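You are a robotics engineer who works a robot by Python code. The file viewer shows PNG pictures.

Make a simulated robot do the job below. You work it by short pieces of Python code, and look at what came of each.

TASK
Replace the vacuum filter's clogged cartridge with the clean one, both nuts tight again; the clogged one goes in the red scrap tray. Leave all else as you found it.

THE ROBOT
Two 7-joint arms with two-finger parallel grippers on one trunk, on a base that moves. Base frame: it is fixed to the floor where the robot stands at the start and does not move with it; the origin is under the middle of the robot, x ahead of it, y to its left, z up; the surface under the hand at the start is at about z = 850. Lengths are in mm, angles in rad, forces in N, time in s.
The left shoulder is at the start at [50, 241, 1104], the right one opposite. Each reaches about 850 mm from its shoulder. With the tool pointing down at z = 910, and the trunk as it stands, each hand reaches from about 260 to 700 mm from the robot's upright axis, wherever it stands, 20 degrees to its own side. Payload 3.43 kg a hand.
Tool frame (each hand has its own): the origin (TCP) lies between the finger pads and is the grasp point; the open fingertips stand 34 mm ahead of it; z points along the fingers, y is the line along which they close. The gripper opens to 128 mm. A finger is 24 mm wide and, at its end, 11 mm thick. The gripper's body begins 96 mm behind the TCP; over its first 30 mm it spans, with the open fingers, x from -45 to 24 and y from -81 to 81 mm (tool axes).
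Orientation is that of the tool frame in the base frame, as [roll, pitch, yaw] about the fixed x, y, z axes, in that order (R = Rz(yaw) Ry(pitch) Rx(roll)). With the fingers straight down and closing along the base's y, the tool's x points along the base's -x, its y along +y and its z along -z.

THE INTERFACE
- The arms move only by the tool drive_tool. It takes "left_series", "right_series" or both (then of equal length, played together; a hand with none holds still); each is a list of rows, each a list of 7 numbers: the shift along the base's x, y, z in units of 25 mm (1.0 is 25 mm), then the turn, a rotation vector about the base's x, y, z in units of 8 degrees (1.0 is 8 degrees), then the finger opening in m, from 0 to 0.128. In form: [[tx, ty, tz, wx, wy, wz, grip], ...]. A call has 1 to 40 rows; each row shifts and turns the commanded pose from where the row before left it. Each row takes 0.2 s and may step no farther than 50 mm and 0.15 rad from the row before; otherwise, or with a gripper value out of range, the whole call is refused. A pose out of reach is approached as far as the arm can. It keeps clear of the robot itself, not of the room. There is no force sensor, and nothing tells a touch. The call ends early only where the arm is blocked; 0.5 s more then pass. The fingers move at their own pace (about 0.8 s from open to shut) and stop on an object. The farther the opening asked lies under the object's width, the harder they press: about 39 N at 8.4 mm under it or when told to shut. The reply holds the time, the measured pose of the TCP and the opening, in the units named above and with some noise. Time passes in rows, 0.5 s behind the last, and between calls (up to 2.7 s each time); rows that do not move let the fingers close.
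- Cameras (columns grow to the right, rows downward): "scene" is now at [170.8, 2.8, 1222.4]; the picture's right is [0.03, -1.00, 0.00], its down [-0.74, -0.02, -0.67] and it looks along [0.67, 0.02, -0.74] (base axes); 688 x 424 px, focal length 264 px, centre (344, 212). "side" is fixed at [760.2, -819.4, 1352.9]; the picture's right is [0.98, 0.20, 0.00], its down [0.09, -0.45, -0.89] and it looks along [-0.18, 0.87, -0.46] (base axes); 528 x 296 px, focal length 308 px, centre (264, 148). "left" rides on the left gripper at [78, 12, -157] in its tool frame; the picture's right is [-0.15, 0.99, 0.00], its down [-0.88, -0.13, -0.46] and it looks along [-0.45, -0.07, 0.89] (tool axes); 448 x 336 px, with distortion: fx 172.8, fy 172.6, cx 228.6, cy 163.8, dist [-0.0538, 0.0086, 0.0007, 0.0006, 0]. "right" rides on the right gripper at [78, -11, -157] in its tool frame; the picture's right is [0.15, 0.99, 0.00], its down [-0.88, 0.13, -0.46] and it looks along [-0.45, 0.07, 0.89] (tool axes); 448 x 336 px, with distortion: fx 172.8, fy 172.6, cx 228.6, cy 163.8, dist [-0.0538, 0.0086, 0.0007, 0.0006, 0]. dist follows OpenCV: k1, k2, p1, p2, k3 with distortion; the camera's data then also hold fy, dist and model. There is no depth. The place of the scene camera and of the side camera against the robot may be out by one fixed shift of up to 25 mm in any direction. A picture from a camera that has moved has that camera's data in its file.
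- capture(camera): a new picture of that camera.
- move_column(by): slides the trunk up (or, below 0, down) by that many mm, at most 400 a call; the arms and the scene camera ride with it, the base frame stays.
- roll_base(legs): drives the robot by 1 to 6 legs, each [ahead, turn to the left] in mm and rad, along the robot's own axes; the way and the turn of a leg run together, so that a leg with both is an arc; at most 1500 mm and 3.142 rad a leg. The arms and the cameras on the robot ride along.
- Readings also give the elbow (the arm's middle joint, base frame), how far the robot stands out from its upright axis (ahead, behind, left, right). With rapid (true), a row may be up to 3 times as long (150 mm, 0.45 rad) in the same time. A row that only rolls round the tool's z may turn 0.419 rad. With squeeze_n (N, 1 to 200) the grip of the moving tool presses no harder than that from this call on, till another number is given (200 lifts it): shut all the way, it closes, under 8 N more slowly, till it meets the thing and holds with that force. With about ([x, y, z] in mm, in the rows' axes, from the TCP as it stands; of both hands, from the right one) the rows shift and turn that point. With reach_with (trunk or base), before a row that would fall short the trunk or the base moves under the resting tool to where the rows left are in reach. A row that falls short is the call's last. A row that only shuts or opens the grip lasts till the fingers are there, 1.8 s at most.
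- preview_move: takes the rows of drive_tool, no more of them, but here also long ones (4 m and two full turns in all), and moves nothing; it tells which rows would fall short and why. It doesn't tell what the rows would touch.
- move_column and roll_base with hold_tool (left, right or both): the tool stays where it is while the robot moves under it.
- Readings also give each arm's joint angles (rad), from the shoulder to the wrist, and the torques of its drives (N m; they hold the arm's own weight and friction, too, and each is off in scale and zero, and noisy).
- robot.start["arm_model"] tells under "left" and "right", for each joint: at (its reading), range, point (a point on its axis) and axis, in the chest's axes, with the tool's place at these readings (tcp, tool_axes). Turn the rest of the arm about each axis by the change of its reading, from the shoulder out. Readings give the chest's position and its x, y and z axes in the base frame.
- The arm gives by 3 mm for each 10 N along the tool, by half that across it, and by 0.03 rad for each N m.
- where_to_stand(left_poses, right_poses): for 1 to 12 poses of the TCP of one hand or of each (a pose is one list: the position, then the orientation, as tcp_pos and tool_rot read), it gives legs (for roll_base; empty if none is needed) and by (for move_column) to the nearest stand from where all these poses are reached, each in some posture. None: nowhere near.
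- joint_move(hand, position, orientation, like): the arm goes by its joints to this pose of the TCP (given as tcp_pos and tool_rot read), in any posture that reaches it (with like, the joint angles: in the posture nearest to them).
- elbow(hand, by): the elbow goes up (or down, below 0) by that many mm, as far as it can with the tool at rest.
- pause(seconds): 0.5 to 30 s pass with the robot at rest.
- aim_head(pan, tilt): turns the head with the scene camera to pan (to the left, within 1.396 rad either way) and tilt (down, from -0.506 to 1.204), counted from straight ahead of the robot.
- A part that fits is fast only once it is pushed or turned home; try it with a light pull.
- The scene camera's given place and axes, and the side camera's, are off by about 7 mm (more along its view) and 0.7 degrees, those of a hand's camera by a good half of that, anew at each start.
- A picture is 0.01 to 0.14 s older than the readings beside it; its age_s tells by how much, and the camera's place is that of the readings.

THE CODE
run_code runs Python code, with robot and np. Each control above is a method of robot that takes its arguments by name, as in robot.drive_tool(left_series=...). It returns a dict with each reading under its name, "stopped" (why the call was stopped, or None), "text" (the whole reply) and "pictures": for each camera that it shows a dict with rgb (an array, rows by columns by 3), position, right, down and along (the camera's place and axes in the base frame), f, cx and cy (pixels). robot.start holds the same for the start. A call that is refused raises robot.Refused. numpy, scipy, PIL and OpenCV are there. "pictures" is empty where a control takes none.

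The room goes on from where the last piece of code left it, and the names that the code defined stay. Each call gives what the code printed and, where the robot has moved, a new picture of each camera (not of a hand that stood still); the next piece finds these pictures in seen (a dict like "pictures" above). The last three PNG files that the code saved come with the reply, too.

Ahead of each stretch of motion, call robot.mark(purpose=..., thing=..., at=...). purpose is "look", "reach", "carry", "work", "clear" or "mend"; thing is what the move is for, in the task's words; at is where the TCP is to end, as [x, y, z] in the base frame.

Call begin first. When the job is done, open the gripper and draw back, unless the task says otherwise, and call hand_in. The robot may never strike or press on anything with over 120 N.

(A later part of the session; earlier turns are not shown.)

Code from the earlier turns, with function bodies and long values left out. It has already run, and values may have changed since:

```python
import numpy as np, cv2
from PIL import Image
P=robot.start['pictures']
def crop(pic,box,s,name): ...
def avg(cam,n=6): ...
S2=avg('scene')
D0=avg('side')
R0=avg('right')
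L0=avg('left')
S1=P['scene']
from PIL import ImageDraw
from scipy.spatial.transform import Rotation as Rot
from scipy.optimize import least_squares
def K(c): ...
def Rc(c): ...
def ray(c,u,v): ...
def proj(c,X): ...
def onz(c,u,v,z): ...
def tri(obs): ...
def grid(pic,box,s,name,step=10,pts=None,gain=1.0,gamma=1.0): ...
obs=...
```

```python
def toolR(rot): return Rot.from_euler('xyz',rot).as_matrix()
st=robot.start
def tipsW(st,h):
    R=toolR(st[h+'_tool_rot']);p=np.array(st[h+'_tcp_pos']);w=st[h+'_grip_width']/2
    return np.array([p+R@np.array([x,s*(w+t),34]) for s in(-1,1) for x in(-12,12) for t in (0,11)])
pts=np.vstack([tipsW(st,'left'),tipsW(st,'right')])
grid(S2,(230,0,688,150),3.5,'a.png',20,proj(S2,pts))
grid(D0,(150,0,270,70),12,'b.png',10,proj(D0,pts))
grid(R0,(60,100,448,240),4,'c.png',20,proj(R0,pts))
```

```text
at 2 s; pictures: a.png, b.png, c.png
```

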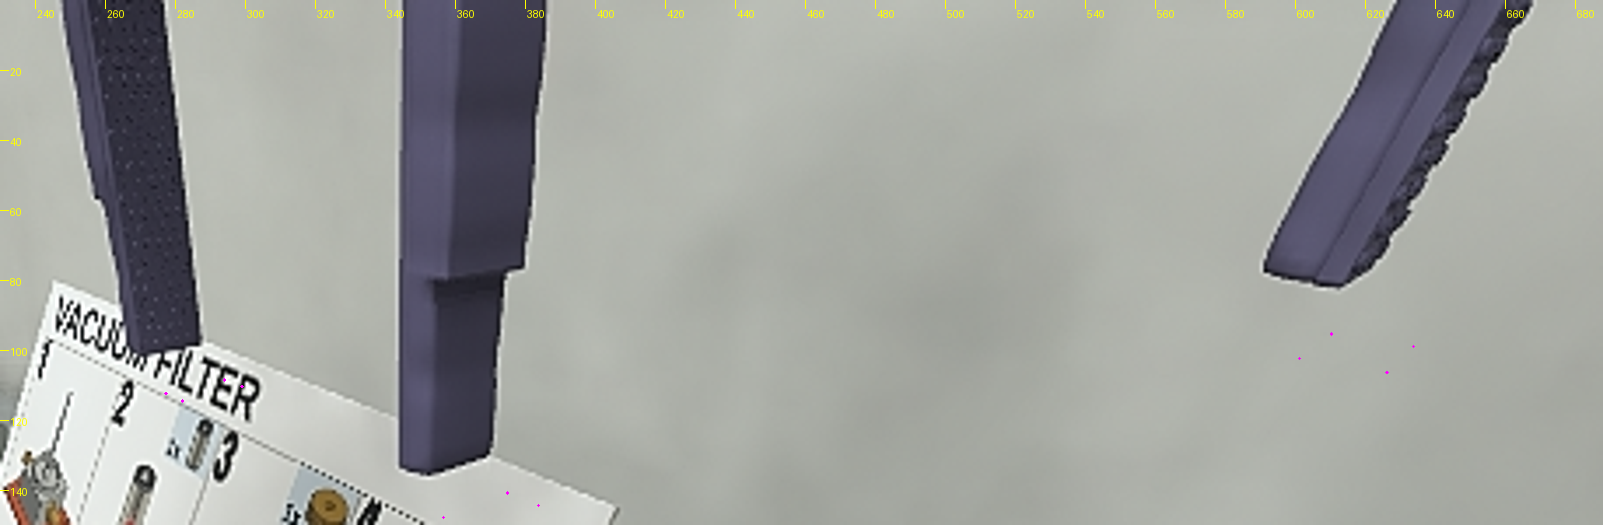

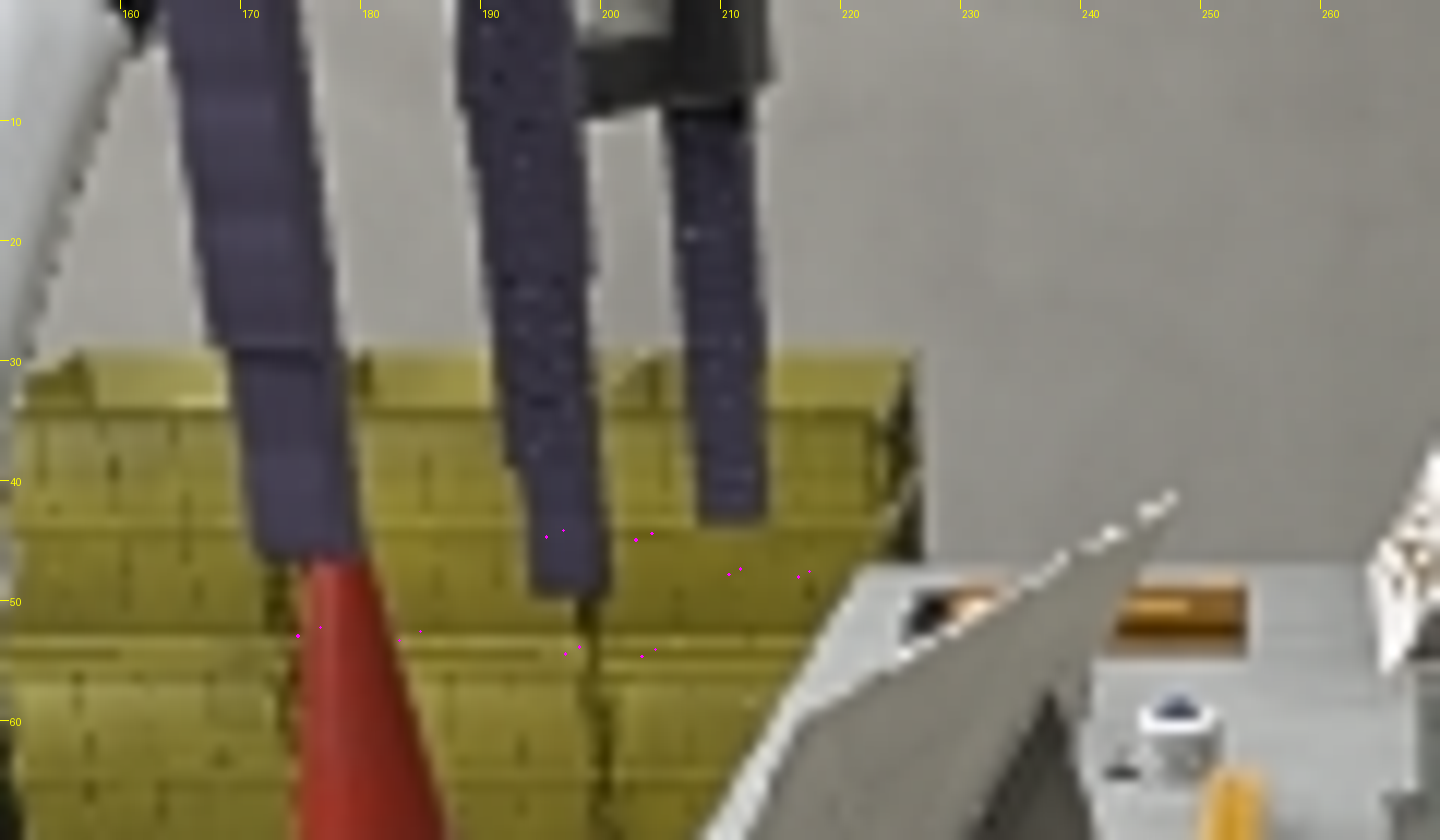

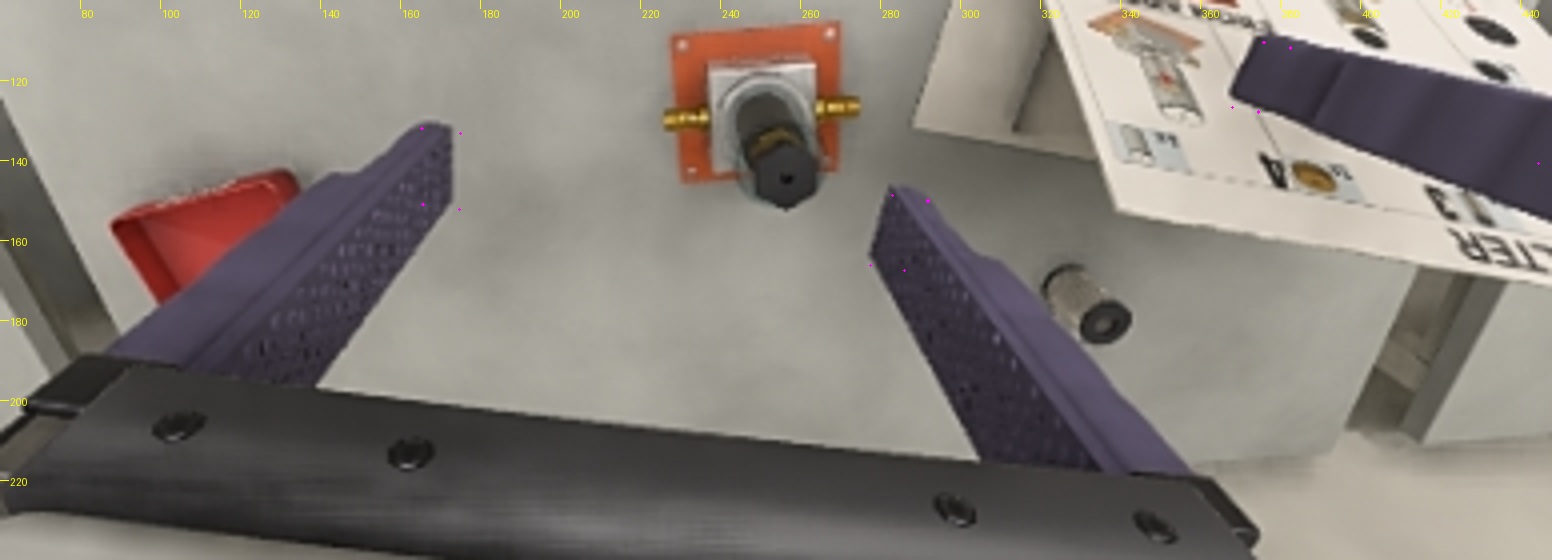

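```python
for c,n in((S1,'scene'),(S2,'scene'),(D0,'side'),(R0,'right'),(L0,'left')): c['name']=n
CAL={'scene':np.zeros(9),'side':np.zeros(9),'right':np.zeros(9),'left':np.zeros(9)}
SIG={'scene':[4,4,6,.007,.007,.007,12,12,12],'side':[4,4,6,.007,.007,.007,12,12,12],'right':[2.2,2.2,3,.005,.005,.005,.01,.01,.01],'left':[2.2,2.2,3,.005,.005,.005,.01,.01,.01]}
def cor(c,cal=None):
    p=(cal or CAL)[c['name']]; R=Rc(c); d=dict(c)
    d['position']=np.array(c['position'])+R.T@p[:3]+p[6:9]
    R2=Rot.from_rotvec(p[3:6]).as_matrix()@R
    d['right'],d['down'],d['along']=R2; return d
def tp(st,h,x,s,t,z=34):
    return np.array(st[h+'_tcp_pos'])+toolR(st[h+'_tool_rot'])@np.array([x,s*(st[h+'_grip_width']/2+t),z])
hw=11
known=[(S2,270.3,101.4,tp(st,'left',hw,1,0)),(S2,287.4,98.6,tp(st,'left',-hw,1,0)),
(S2,352.9,135.7,tp(st,'left',hw,-1,11)),(S2,370,130,tp(st,'left',-hw,-1,11)),(S2,344.3,133.4,tp(st,'left',hw,-1,0)),
(S2,590.9,77.1,tp(st,'right',hw,1,11)),(S2,612.9,82.3,tp(st,'right',hw,1,0)),
(D0,175.6,46.8,tp(st,'right',0,-1,11)),(D0,197.3,50,tp(st,'left',0,-1,11)),(D0,211.1,43.7,tp(st,'left',0,1,0)),(D0,196.5,39.2,tp(st,'right',0,1,0)),
(R0,173,131.3,tp(st,'right',hw,-1,0)),(R0,173,150.3,tp(st,'right',-hw,-1,0)),(R0,282.8,146.3,tp(st,'right',hw,1,0)),(R0,277.3,164,tp(st,'right',-hw,1,0)),
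(R0,374.5,108.8,tp(st,'left',hw,-1,11)),(R0,367.5,123.8,tp(st,'left',-hw,-1,11))]
def BA(obs,known,ks=1.0,os_=0.5,verbose=True):
    names=list(obs); cams=list(CAL)
    x0=np.concatenate([CAL[c] for c in cams]+[tri([(cor(c),u,v) for c,u,v in obs[n]])[0] for n in names])
    def f(x,split=False):
        cal={c:x[9*i:9*i+9] for i,c in enumerate(cams)}; cache={}
        def cc(c):
            if id(c) not in cache: cache[id(c)]=cor(c,cal)
            return cache[id(c)]
        r=[cal[c]/SIG[c] for c in cams]; out={}
        for j,n in enumerate(names):
            X=x[36+3*j:39+3*j]; e=[proj(cc(c),X)[0]-[u,v] for c,u,v in obs[n]]; out[n]=(X,e); r+= [a/os_ for a in e]
        ek=[proj(cc(c),X)[0]-[u,v] for c,u,v,X in known]; r+=[a/ks for a in ek]
        if split: return cal,out,ek
        return np.concatenate(r)
    s=least_squares(f,x0,loss='soft_l1',f_scale=2.0,x_scale='jac')
    cal,out,ek=f(s.x,True); CAL.update({k:v.copy() for k,v in cal.items()})
    if verbose:
        for k in cal: print(k,cal[k][:3],np.degrees(cal[k][3:6]),cal[k][6:])
        for n in out: print(n,out[n][0],np.round(out[n][1],1).tolist())
        print(np.round(ek,1).tolist())
    return {n:out[n][0] for n in out}
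PT=BA(obs,known)
```

```text
scene [ 0.01  3.13 -3.99] [ 0.07 -0.27  0.44] [ 10.65  -5.8  -12.76]
side [ 0.92  1.29 -0.35] [ 0.18 -0.03  0.15] [ 10.2   -4.85 -10.42]
right [1.25 2.34 0.88] [ 0.   -0.04 -0.22] [0. 0. 0.]
left [0.68 2.76 0.2 ] [ 0.2  -0.01  0.03] [0. 0. 0.]
nut [ 426.65  107.22 1014.74] [[0.0, 0.2], [0.1, -0.3], [0.0, -0.4], [0.1, 0.2]]
nl [363.29 150.08 858.85] [[-0.1, 0.1], [0.1, 0.0], [0.2, 0.1]]
nr [388.52  41.91 855.86] [[-0.1, 0.0], [0.1, -0.1], [0.1, -0.3], [0.0, 0.2]]
fl [463.13 173.09 856.78] [[0.0, 0.2], [0.1, -0.0], [0.1, 0.1], [0.1, -0.1]]
fr [487.61  63.75 856.93] [[-0.0, 0.2], [0.0, -0.1], [-0.2, -0.0], [0.1, -0.1]]
clean [546.97 418.45 920.42] [[-0.1, 0.2], [-0.2, 0.3], [-0.0, -0.0], [-0.1, 0.0]]
boardTR [ 384.7   235.53 1114.46] [[-0.0, 0.1], [0.2, -0.0], [0.2, -0.2], [0.1, 0.2]]
boardBR [235.1  238.57 856.31] [[0.1, -0.5], [-0.6, 0.2], [-0.0, -0.2], [0.0, -0.0], [-0.3, 0.0]]
boardback [425.14 234.48 854.51] [[-0.2, 0.1], [0.1, 0.0], [-0.2, 0.1]]
boardTL [ 391.22  650.51 1117.13] [[-0.0, -0.0], [-0.0, 0.1]]
[[0.7, 0.0], [-0.1, -0.3], [-0.6, 0.2], [0.2, -0.1], [-0.6, -1.1], [-1.4, 1.5], [1.8, -0.4], [-0.1, 0.1], [0.3, -0.4], [0.1, -0.3], [-0.3, 0.1], [0.5, 1.0], [0.4, -0.4], [-0.9, 1.1], [-0.3, -0.3], [0.4, 0.2], [0.2, 0.2]]
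at 2 s; pictures: none, as the robot has not moved
```

```python
AX=np.array([426.4,107.2])
def circ(xy,z,r,n=48): 
    a=np.linspace(0,2*np.pi,n,endpoint=False); return np.c_[xy[0]+r*np.cos(a),xy[1]+r*np.sin(a),np.full(n,z)]
def fitc(c,uv,xy=None):
    xy=AX if xy is None else xy
    c=cor(c)
    def f(p): return [np.linalg.norm(onz(c,u,v,p[0])[:2]-xy)-p[1] for u,v in uv]
    s=least_squares(f,[950,20]); return s.x,s.fun
def zax(c,u,v,xy=None):
    xy=AX if xy is None else xy
    o,d=ray(cor(c),u,v); t=(xy-o[:2])@d[:2]/(d[:2]@d[:2]); return o+t*d
cv=lambda L,b,s:[(b[0]+x/s,b[1]+y/s) for x,y in L]
b=(400,230)
print('nut corners top',[ (np.round(q,1),round(np.hypot(*q),1),round(np.degrees(np.arctan2(q[1],q[0])),1)) for q in [onz(cor(S2),u,v,1014.7)[:2]-AX for u,v in cv([(653,100),(768,108),(893,195),(868,275),(705,262),(597,192)],b,7)]])
print('bowl top',fitc(S2,cv([(525,205),(560,158),(610,143),(908,320),(880,275)],b,7)))
print('brass top',fitc(S2,cv([(568,310),(590,275),(625,264),(775,375),(750,335),(690,418),(610,385),(745,410)],b,7)))
print('brass centre',zax(S2,*cv([(668,338)],b,7)[0]))
print('cart top',fitc(S2,cv([(525,335),(545,303),(590,430),(660,465),(730,465),(775,425)],b,7)))
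print('ring',fitc(S2,cv([(350,520),(365,590),(430,680),(530,737),(640,752),(720,700),(385,455)],b,7)))
print('block top corners',[onz(cor(S2),u,v,888) for u,v in cv([(265,638),(690,888),(392,385)],b,7)])
C=[(1014.7,21),(1001,21),(996,28),(972,15.5),(960,15.5),(960,19),(892,32),(890,19)]
pts=np.vstack([circ(AX,z,r) for z,r in C])
grid(S2,(430,235,545,360),9,'a.png',10,proj(cor(S2),pts),gamma=0.7)
grid(S1,(225,145,315,260),9,'b.png',10,proj(cor(S1),pts),gamma=0.7)
grid(D0,(200,90,245,150),16,'c.png',10,proj(cor(D0),pts),gamma=0.7)
```

```text
nut corners top [(array([ 5.6, 19.1]), np.float64(19.9), np.float64(73.7)), (array([18.3,  5.7]), np.float64(19.1), np.float64(17.2)), (array([ 13.1, -15.6]), np.float64(20.3), np.float64(-50.0)), (array([ -7.4, -19.3]), np.float64(20.7), np.float64(-110.9)), (array([-23.5,  -2. ]), np.float64(23.6), np.float64(-175.1)), (array([-21.9,  15.5]), np.float64(26.9), np.float64(144.7))]
bowl top (array([993.63,  28.8 ]), array([-0.22,  0.08,  0.28,  0.6 , -0.75]))
brass top (array([974.73,  16.19]), array([-0.29,  0.12,  1.05,  0.42, -1.13, -0.03,  0.52, -0.66]))
brass centre [426.38 107.37 975.47]
cart top (array([966.11,  19.81]), array([ 0.62, -0.14, -0.16,  0.18, -0.43, -0.07]))
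ring (array([902.1 ,  34.75]), array([ 0.13, -0.28,  0.33, -0.18,  0.04, -0.11,  0.07]))
block top corners [array([385.03, 137.82, 888.  ]), array([400.69,  60.87, 888.  ]), array([460.06, 153.43, 888.  ])]
at 2 s; pictures: a.png, b.png, c.png
```

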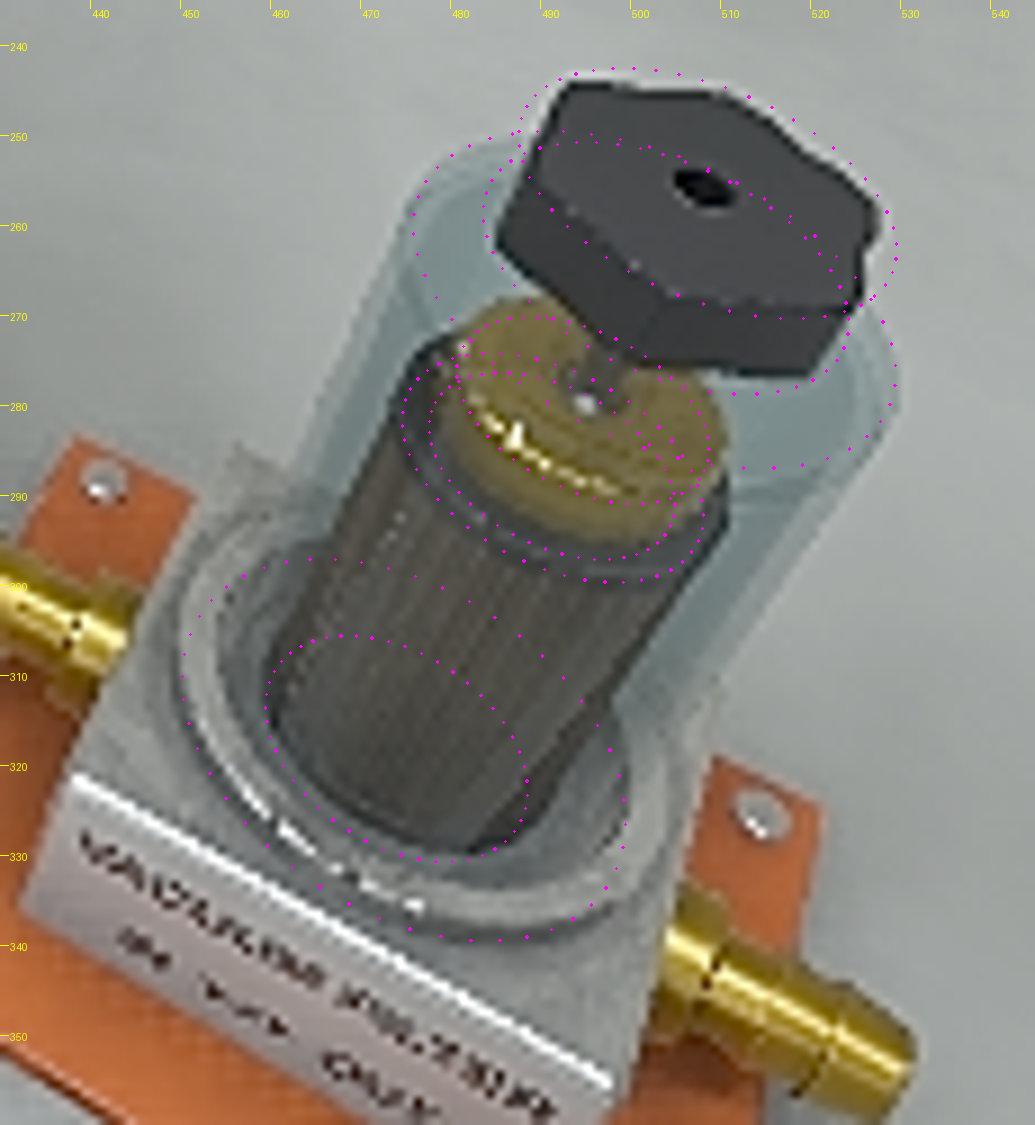

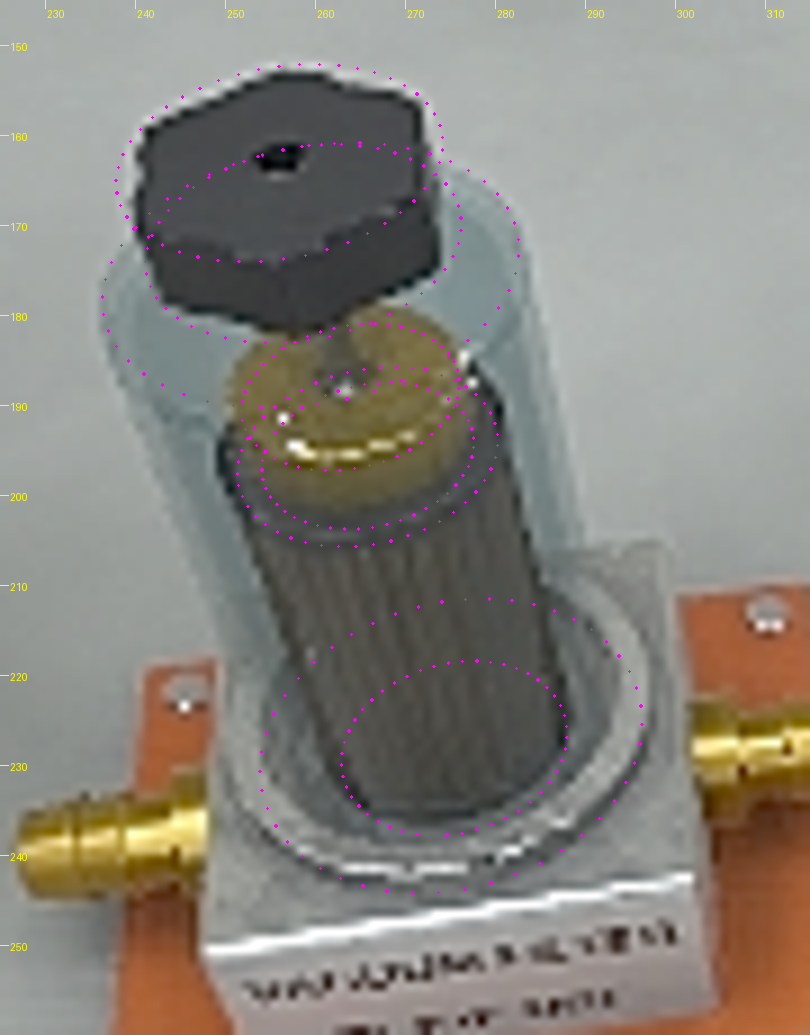

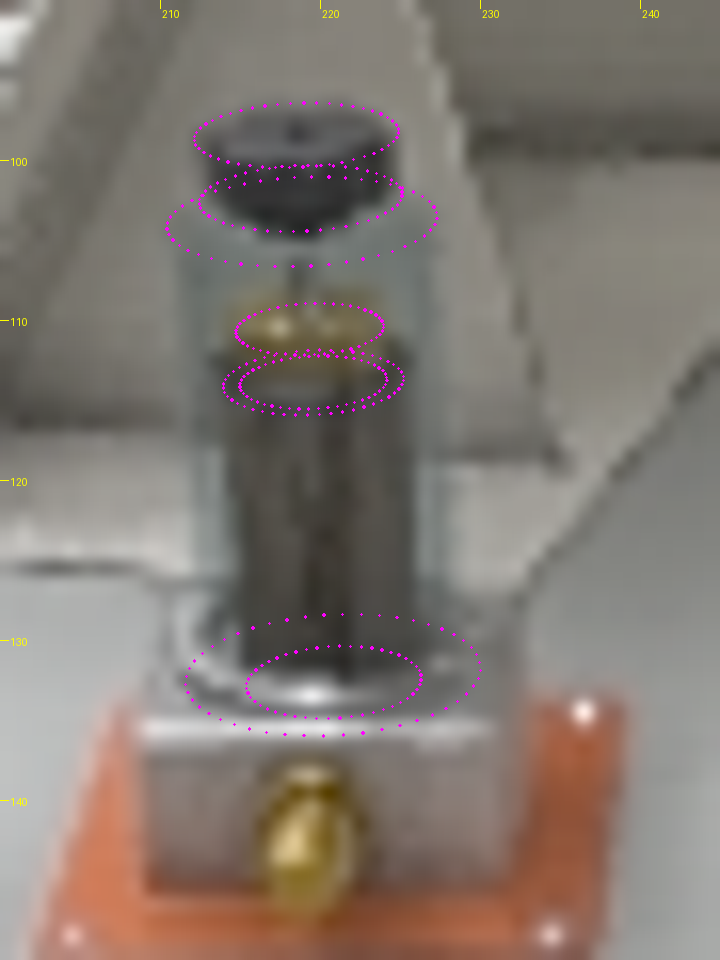

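```python
AM=robot.start['arm_model']
def FK(h,q,chest=np.array([-0.7,0.5,1103.7])):
    m=AM[h]; T=np.eye(4); pts=[]
    for i in range(7):
        a=np.array(m['axis'][i]);a/=np.linalg.norm(a);p=np.array(m['point'][i]);R=Rot.from_rotvec(a*(q[i]-m['at'][i])).as_matrix()
        pts.append((T[:3,:3]@p+T[:3,3]+chest,T[:3,:3]@a))
        M=np.eye(4);M[:3,:3]=R;M[:3,3]=p-R@p;T=T@M
    return T[:3,:3]@np.array(m['tcp'])+T[:3,3]+chest, T[:3,:3]@np.array(m['tool_axes']).T, pts
def Rdown(deg): return Rot.from_euler('z',np.radians(deg)).as_matrix()@np.diag([-1.,1,-1])
def IK(h,p,R,q0,chest=np.array([-0.7,0.5,1103.7])):
    rg=np.array(AM[h]['range'])
    def f(q):
        a,B,_=FK(h,q,chest); return np.r_[a-p,300*Rot.from_matrix(B@R.T).as_rotvec(),0.5*(q-q0)[:6]]
    s=least_squares(f,np.clip(q0,rg[:,0]+1e-3,rg[:,1]-1e-3),bounds=(rg[:,0],rg[:,1])); return s.x,np.linalg.norm(s.fun[:6])
q=np.array(st['right_joint angles'])
for yaw in (0,-49,-109):
    qq,e=IK('right',np.array([426.4,107.2,1036]),Rdown(yaw),q); print(yaw,qq,e,FK('right',qq)[2][3][0])
# table edges, tray
for uv in [(60,423),(688,299),(487,96),(70,131)]: print('table',onz(cor(S1),*uv,850.5))
print('tray rim',[onz(cor(S1),u,v,880) for u,v in [(459,153.5),(516.5,139.8),(563,172),(497,191.5)]])
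print('tray rim side',[onz(cor(D0),u,v,880) for u,v in [(211,203),(261,197.5),(272.5,244),(214,251)]])
pv=robot.preview_move(right_series=[[54.4/25,75.7/25,-200/25,0,0,-109/8,0.06],[0,0,0,0,0,150/8,0.06],[0,0,0,0,0,150/8,0.06]])
print(pv)
```

```text
0 [ 2.08 -0.16 -1.7   1.11  2.11 -1.62  1.25] 0.0006871792994283237 [ 315.2  -171.13 1248.49]
-49 [ 2.08 -0.16 -1.7   1.11  2.11 -1.62  2.1 ] 0.000686669561732757 [ 315.19 -171.09 1248.48]
-109 [ 2.29 -0.22 -2.02  1.11  2.48 -1.45  3.  ] 0.0025325509802679768 [ 279.36 -154.06 1293.64]
table [187.33 294.9  850.5 ]
table [ 350.52 -493.03  850.5 ]
table [ 988.94 -417.2   850.5 ]
table [741.85 690.61 850.5 ]
tray rim [array([ 646.77, -234.22,  880.  ]), array([ 704.42, -377.53,  880.  ]), array([ 593.99, -423.77,  880.  ]), array([ 532.75, -273.46,  880.  ])]
tray rim side [array([ 526.85, -264.93,  880.  ]), array([ 640.34, -218.74,  880.  ]), array([ 695.95, -366.53,  880.  ]), array([ 586.22, -408.52,  880.  ])]
{'stopped': None, 'text': 'every row is in reach', 'every row is in reach': '', 'pictures': {}}
at 2 s; pictures: scene, side
```

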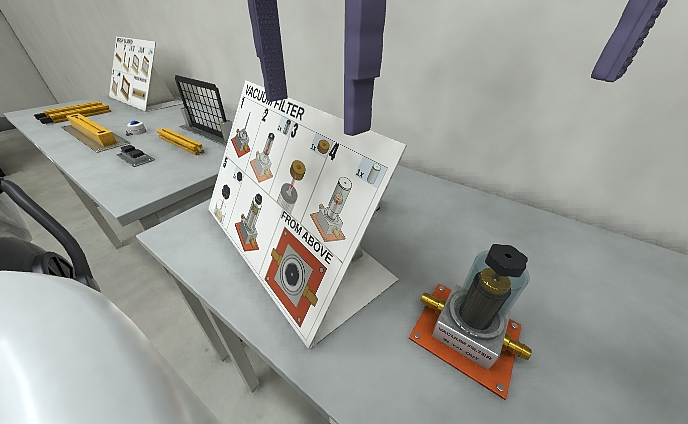

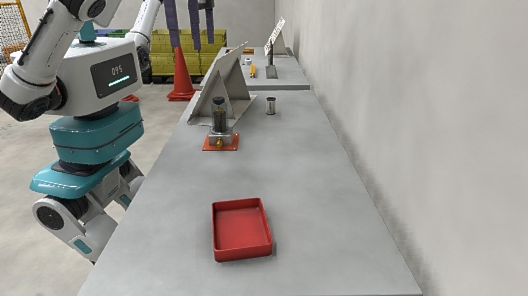

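```python
CMD={'right':dict(p=np.array(st['right_tcp_pos']),yaw=0.0,g=0.128,tilt=np.zeros(2)),'left':dict(p=np.array(st['left_tcp_pos']),yaw=0.15,g=0.128,tilt=np.zeros(2))}
LAST={}
def yawof(r,h):
    R=toolR(r[h+'_tool_rot']); return np.degrees(np.arctan2(-R[0,1],R[1,1]))
def show(r,hs=('right',)):
    LAST['r']=r
    for h in hs:
        R=toolR(r[h+'_tool_rot'])
        print(h,'t',r['clock'],'stop',r['stopped'],'pos',r[h+'_tcp_pos'],'err',np.array(r[h+'_tcp_pos'])-CMD[h]['p'],'yaw %.1f/%.1f'%(yawof(r,h),(CMD[h]['yaw']+180)%360-180),'tilt',np.degrees(R[:2,2]),'g',r[h+'_grip_width'])
        print('   q',r[h+'_joint angles'],'tq',r[h+'_joint torques'],'chest',r['chest position'])
def seg(c,p=None,yaw=None,g=None,n=None,v=35,w=8.2,ease=True):
    # rows from state c (updated in place) on a straight line
    p=c['p'] if p is None else np.array(p,float); yaw=c['yaw'] if yaw is None else yaw; g=c['g'] if g is None else g
    d=p-c['p'];dy=yaw-c['yaw']
    if n is None: n=max(1,int(np.ceil(np.linalg.norm(d)/v)),int(np.ceil(abs(dy)/w)))
    s=np.linspace(0,1,n+1)
    if ease and n>=3:
        e=s*s*(3-2*s); k=0.8
        s=(1-k)*s+k*e
        if np.linalg.norm(d)*np.diff(s).max()>49: s=np.linspace(0,1,n+1)
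    rows=[list(d*ds/25)+[0,0,dy/n/8,g] for ds in np.diff(s)]
    c['p']=p.copy();c['yaw']=yaw;c['g']=g
    return [[float(x) for x in r] for r in rows]
def curve(c,pts,yaw=None,g=None,v=35,w=8.2,rad=35):
    # rows along a polyline with rounded corners, eased at both ends
    Pn=[c['p']]+[np.array(p,float) for p in pts]; D=[Pn[0]]
    for i in range(1,len(Pn)-1):
        a,b,e=Pn[i-1],Pn[i],Pn[i+1]; r1=min(rad,np.linalg.norm(b-a)/2); r2=min(rad,np.linalg.norm(e-b)/2)
        A=b+(a-b)/np.linalg.norm(a-b)*r1;E=b+(e-b)/np.linalg.norm(e-b)*r2
        D+=[(1-t)**2*A+2*t*(1-t)*b+t*t*E for t in np.linspace(0,1,12)]
    D=np.array(D+[Pn[-1]]); L=np.r_[0,np.cumsum(np.linalg.norm(np.diff(D,axis=0),axis=1))]
    yaw=c['yaw'] if yaw is None else yaw; g=c['g'] if g is None else g; dy=yaw-c['yaw']
    n=max(3,int(np.ceil(L[-1]/v)),int(np.ceil(abs(dy)/w)))
    s=np.linspace(0,1,n+1); s=0.25*s+0.75*s*s*(3-2*s)
    Q=np.c_[[np.interp(s*L[-1],L,D[:,k]) for k in range(3)]].T
    rows=[[float(x) for x in list(d/25)+[0,0,dy/n/8,g]] for d in np.diff(Q,axis=0)]
    c['p']=Pn[-1].copy();c['yaw']=yaw;c['g']=g
    return rows
import copy
def run(h,fn,**kw):
    c=copy.deepcopy(CMD[h]); rows=fn(c)
    r=robot.drive_tool(**{h+'_series':rows},**kw); CMD[h]=c; show(r,(h,)); return r
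def snap(cam,n=5):
    c=avg(cam,n); c['name']=cam; c['st']=LAST.get('r'); return c
robot.mark(purpose="reach",thing="black nut",at=[426.4,107.2,1036])
robot.aim_head(pan=0.12,tilt=0.76)
r=run('right',lambda c:curve(c,[[426.4,107.2,1140],[426.4,107.2,1066]],yaw=-49,g=0.056,v=25))
S3=snap('scene');R3=snap('right');D3=snap('side')
def fingers(r,h): return np.array([tp(r,h,x,s,t) for s in(-1,1) for x in(-11,11) for t in (0,11)])
pts=np.vstack([fingers(r,'right'),circ(AX,1014.7,20),[[*AX,1014.7]]])
grid(S3,(230,110,350,240),8,'a.png',10,proj(cor(S3),pts),gamma=0.8)
grid(R3,(160,80,300,220),8,'b.png',10,proj(cor(R3),pts),gamma=0.8)
grid(D3,(190,65,250,125),14,'c.png',10,proj(cor(D3),pts),gamma=0.8)
```

```text
right t 5.2 stop None pos [425.5, 108.0, 1066.1] err [-0.9  0.8  0.1] yaw -49.0/-49.0 tilt [-0.12  0.2 ] g 55.5
   q [2.159, -0.183, -1.731, 1.037, 2.204, -1.648, 2.054] tq [11.89, 4.78, 3.35, -3.83, -0.1, 0.34, 0.04] chest [-0.6, 0.3, 1103.7]
at 5 s; pictures: scene, right, side, a.png, b.png, c.png
```

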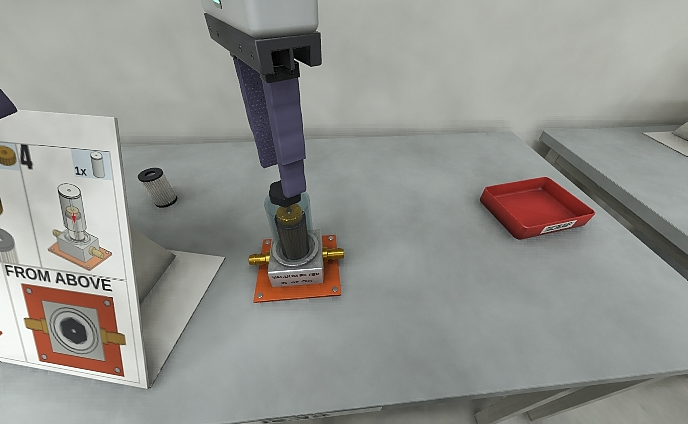

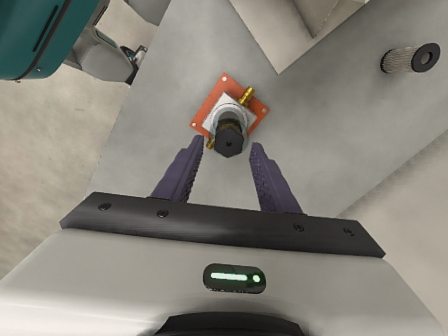

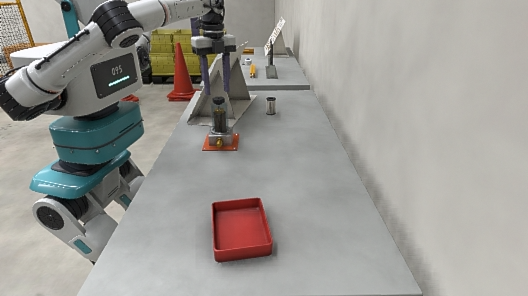

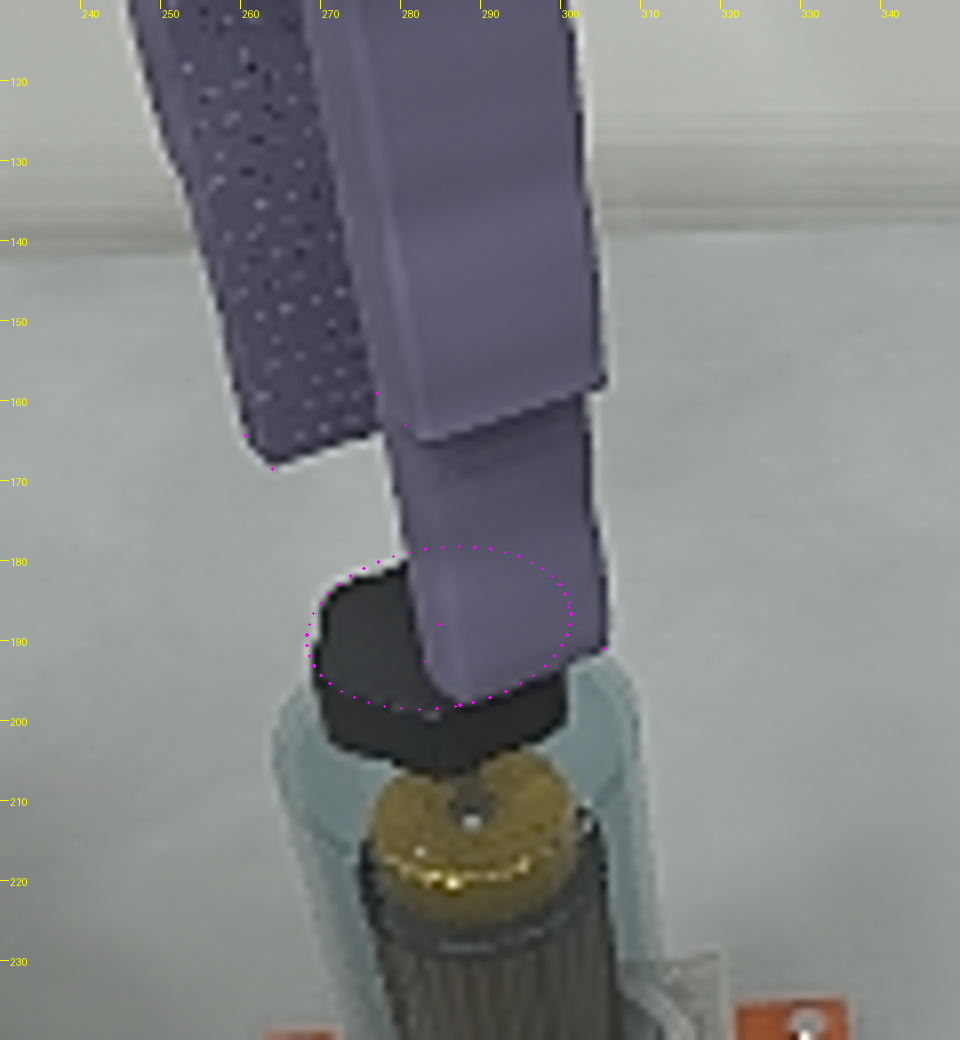

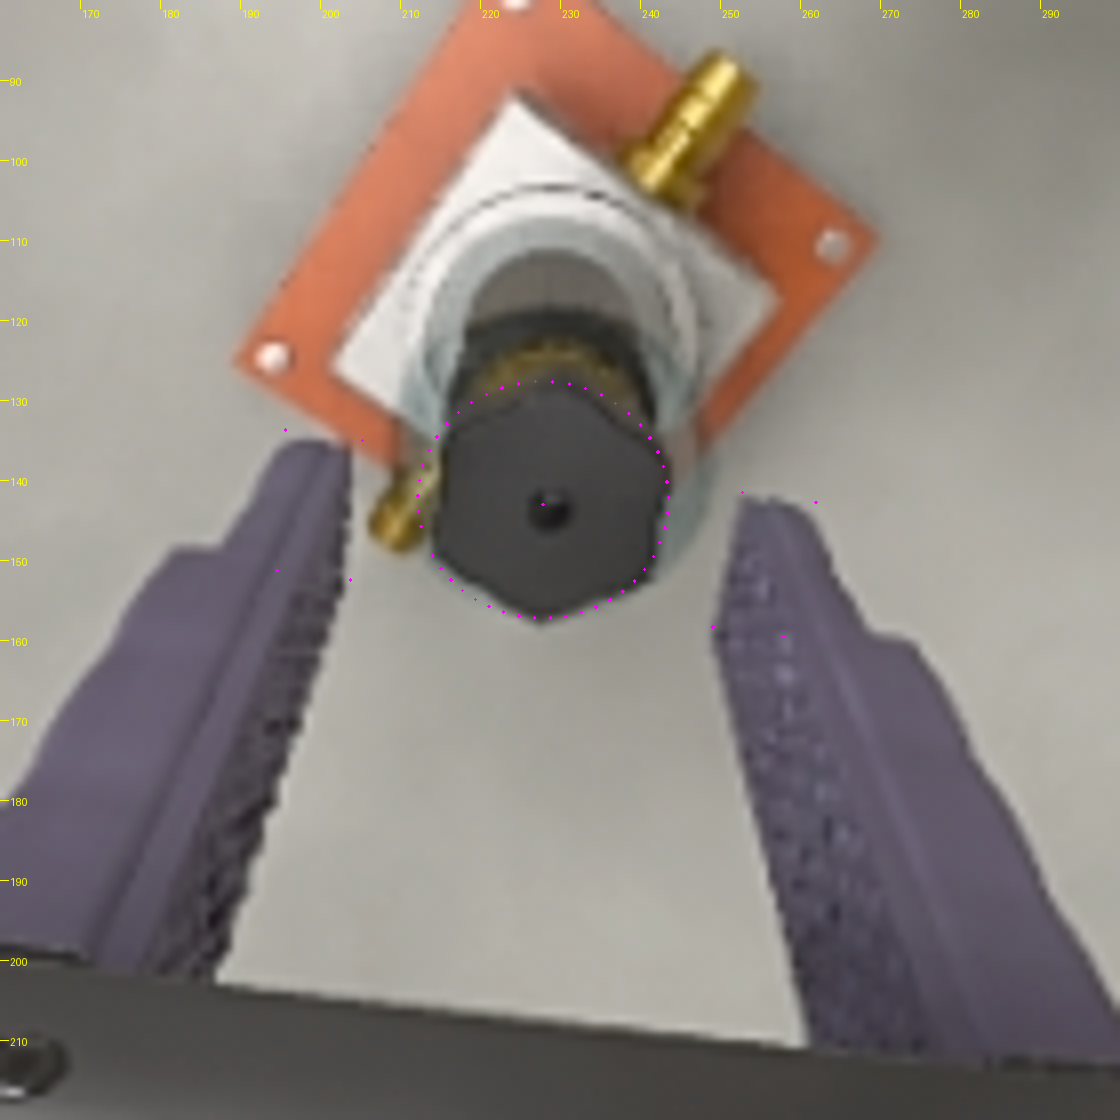

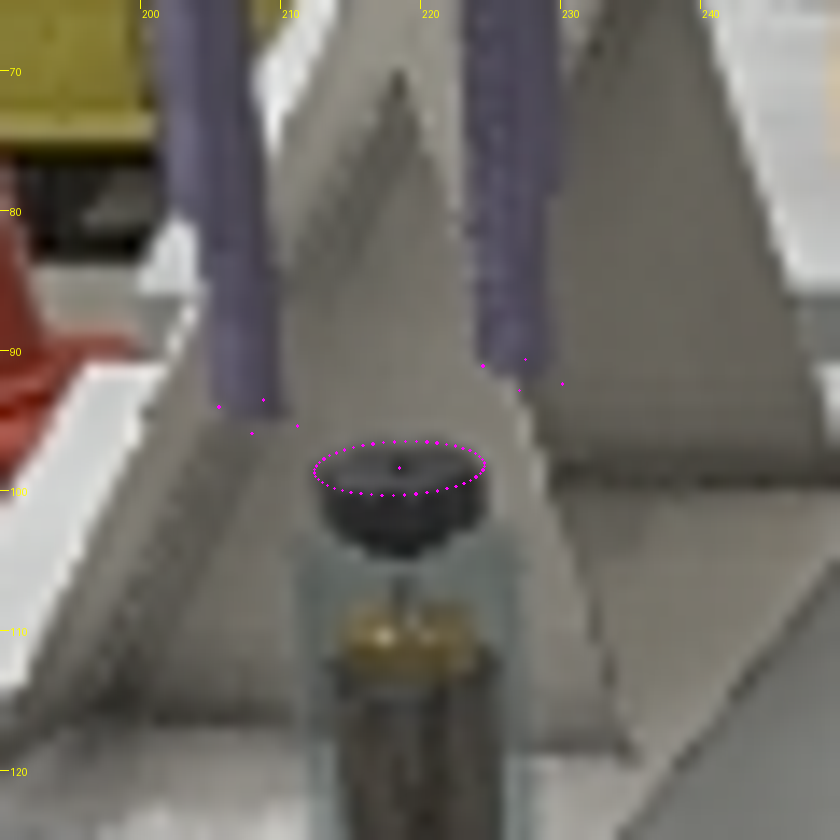

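```python
def blob(c,u,v,r=3,dark=False,ch=None):
    a=c['rgb'].astype(float); a=a.mean(2) if ch is None else a[:,:,ch]
    for it in range(3):
        yy,xx=np.mgrid[int(v)-r-1:int(v)+r+2,int(u)-r-1:int(u)+r+2]; w=a[yy,xx]; m=np.hypot(xx+.5-u,yy+.5-v)<=r+.3
        if dark: w=-w
        lo=np.percentile(w[m],30);hi=w[m].max(); w=np.clip((w-lo)/(hi-lo)-0.2,0,0.5)*m
        u,v=((xx+.5)*w).sum()/w.sum(),((yy+.5)*w).sum()/w.sum()
    return float(u),float(v)
r3=r
obs['nut']+=[(R3,*blob(R3,228.7,143.7,4,True))]
obs['nr']+=[(R3,*blob(R3,194,124.6,3,ch=2))];obs['fl']+=[(R3,*blob(R3,264,110.6,3,ch=2))];obs['nl']+=[(R3,*blob(R3,224.4,79.5,3,ch=2))]
for k in('nl','nr','fr'): obs[k]+=[(S3,*blob(S3,*proj(cor(S3),PT[k])[0],2,ch=2))]
known+=[(S3,264.1,168.2,tp(r3,'right',hw,1,0)),(S3,287.5,197.8,tp(r3,'right',hw,-1,11)),(S3,305.8,190.8,tp(r3,'right',-hw,-1,11)),(S3,260.5,164.5,tp(r3,'right',hw,1,11)),
(R3,203.8,135.3,tp(r3,'right',hw,-1,0)),(R3,252.7,142,tp(r3,'right',hw,1,0)),(R3,249,158.5,tp(r3,'right',-hw,1,0)),
(D3,207.7,94.3,tp(r3,'right',0,-1,5.5)),(D3,226.5,91.3,tp(r3,'right',0,1,5.5))]
PT=BA(obs,known)
grid(R3,(370,30,448,90),12,'a.png',10,proj(cor(R3),np.vstack([circ(PT['clean'],PT['clean'][2],19.5),circ(PT['clean'],850.5,19.5),[PT['clean']]])))
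grid(S3,(125,155,190,220),12,'b.png',10,proj(cor(S3),np.vstack([circ(PT['clean'],PT['clean'][2],19.5),circ(PT['clean'],850.5,19.5),[PT['clean']]])))
print([ (round(np.hypot(*q),1),round(np.degrees(np.arctan2(q[1],q[0]))%60,1)) for q in [onz(cor(R3),u,v,PT['nut'][2])[:2]-PT['nut'][:2] for u,v in cv([(553,380),(672,470),(655,575),(542,626),(432,552),(442,432)],(160,80),8)]])
```

```text
scene [-1.78  6.23 -1.02] [-0.01 -0.41  0.42] [10.91 -7.13 -8.83]
side [ 1.02  1.48 -1.31] [ 0.18 -0.06  0.17] [ 12.48  -9.2  -10.  ]
right [1.85 1.58 0.22] [ 0.11  0.12 -0.36] [0. 0. 0.]
left [1.03 2.93 0.56] [ 0.25 -0.04 -0.02] [0. 0. 0.]
nut [ 428.01  107.2  1013.73] [[0.2, 0.2], [0.1, -0.5], [-0.0, -0.0], [0.2, 0.2], [-0.1, -0.2]]
nl [365.51 150.83 854.17] [[0.3, 0.6], [-0.0, 0.3], [0.1, 0.5], [-0.1, -0.5], [-0.1, -1.4]]
nr [389.56  41.5  853.62] [[0.0, 0.4], [0.1, 0.1], [0.0, -0.1], [0.0, 0.2], [-0.1, -0.4], [0.0, -0.9]]
fl [464.9  173.04 855.19] [[0.1, 0.2], [0.3, -0.0], [0.1, 0.3], [0.1, -0.2], [0.0, -0.3]]
fr [488.87  63.39 855.05] [[-0.1, 0.5], [-0.2, 0.1], [-0.1, 0.0], [0.0, -0.2], [0.2, -0.7]]
clean [549.17 419.13 919.02] [[-0.2, 0.2], [-0.2, 0.3], [-0.0, 0.0], [-0.1, 0.1]]
boardTR [ 385.44  235.82 1113.94] [[-0.1, 0.0], [0.2, 0.1], [0.1, -0.1], [0.1, 0.2]]
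boardBR [235.92 239.13 854.61] [[0.1, -0.4], [-0.4, 0.2], [-0.1, -0.1], [0.1, -0.0], [-0.2, -0.0]]
boardback [426.62 234.75 853.02] [[-0.2, 0.2], [0.2, 0.0], [-0.2, 0.2]]
boardTL [ 392.68  652.2  1116.95] [[-0.0, -0.0], [-0.0, 0.1]]
[[0.7, 0.0], [-0.1, -0.3], [-0.4, 0.0], [0.3, -0.2], [-0.4, -1.3], [-1.6, 1.4], [1.5, -0.6], [-0.3, -0.0], [0.1, -0.4], [-0.1, -0.3], [-0.6, 0.0], [0.6, 1.6], [0.6, 0.1], [-1.0, 1.4], [-0.4, -0.2], [0.4, 0.1], [0.2, 0.0], [-0.4, 0.6], [-0.3, 0.5], [-0.5, 0.4], [-0.2, 0.1], [1.5, 0.2], [-0.0, -0.1], [0.1, 0.1], [0.4, 0.1], [0.4, 0.2]]
[(np.float64(21.7), np.float64(17.6)), (np.float64(20.7), np.float64(9.1)), (np.float64(20.6), np.float64(16.6)), (np.float64(20.3), np.float64(15.4)), (np.float64(20.4), np.float64(8.7)), (np.float64(21.5), np.float64(10.5))]
at 5 s; pictures: a.png, b.png
```

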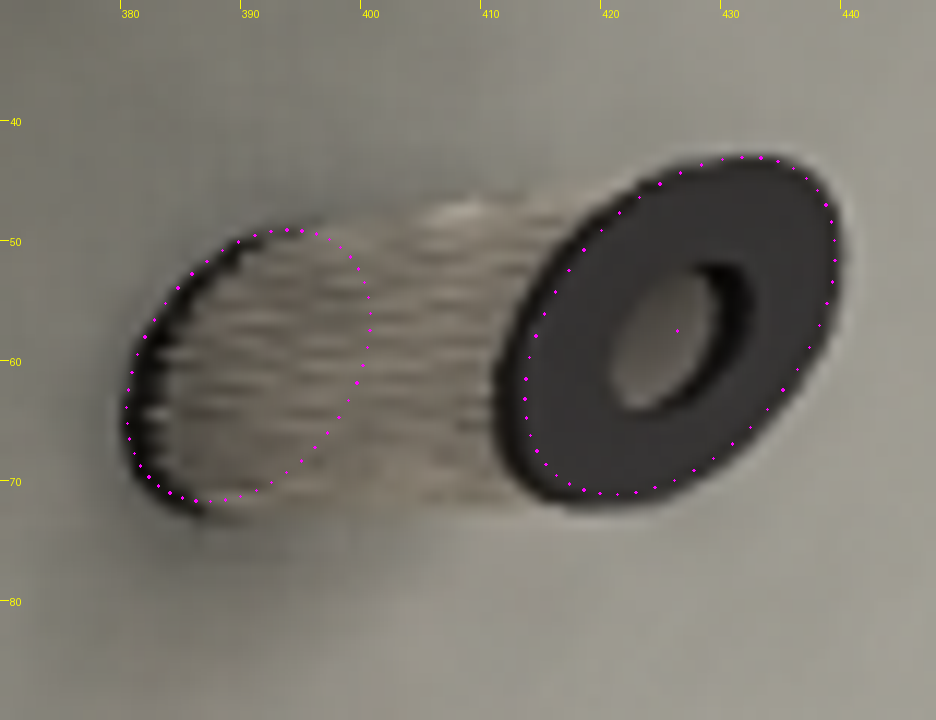

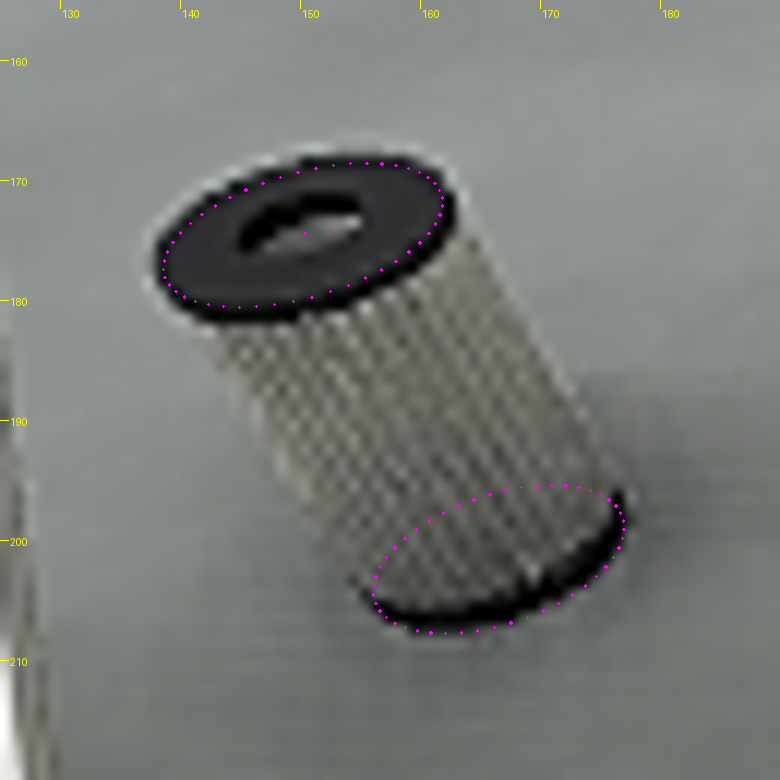

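```python
for k in('nl','nr','fr'): obs[k]=[o for o in obs[k] if o[0] is not S3]
PT=BA(obs,known,verbose=False); print(PT['nut'])
AX=np.array([427.6,107.2])
robot.mark(purpose="reach",thing="black nut",at=[427.6,107.2,1034.5])
r=run('right',lambda c:seg(c,[428.0,106.8,1034.5],yaw=-47,n=4)+seg(c,g=0.0,n=1))
S4=snap('scene');R4=snap('right');D4=snap('side')
def look(r,S,R,D,extra,h='right',zc=None):
    pts=np.vstack([fingers(r,h)]+extra); P0=np.array(r[h+'_tcp_pos'])-[0,0,34] if zc is None else np.array(zc)
    def bx(c,w,hh):
        u,v=proj(cor(c),P0)[0]; return (int(u-w),int(v-hh),int(u+w),int(v+hh))
    if S is not None: grid(S,bx(S,50,55),9,'a.png',10,proj(cor(S),pts),gamma=0.75)
    if R is not None: grid(R,bx(R,50,45),9,'b.png',10,proj(cor(R),pts),gamma=0.75)
    if D is not None: grid(D,bx(D,25,28),14,'c.png',10,proj(cor(D),pts),gamma=0.75)
look(r,S4,R4,D4,[circ(AX,1014,20.5),[[*AX,1014]]])
```

```text
[ 428.04  107.2  1013.73]
right t 7.8 stop None pos [428.7, 107.0, 1035.5] err [0.7 0.2 1. ] yaw -47.1/-47.0 tilt [-0.3   0.11] g 40.8
   q [2.107, -0.168, -1.749, 1.1, 2.162, -1.588, 2.047] tq [11.88, 4.03, 3.73, -3.95, -0.16, 0.25, 0.04] chest [-0.7, 0.5, 1103.7]
at 8 s; pictures: scene, right, side, a.png, b.png, c.png
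```

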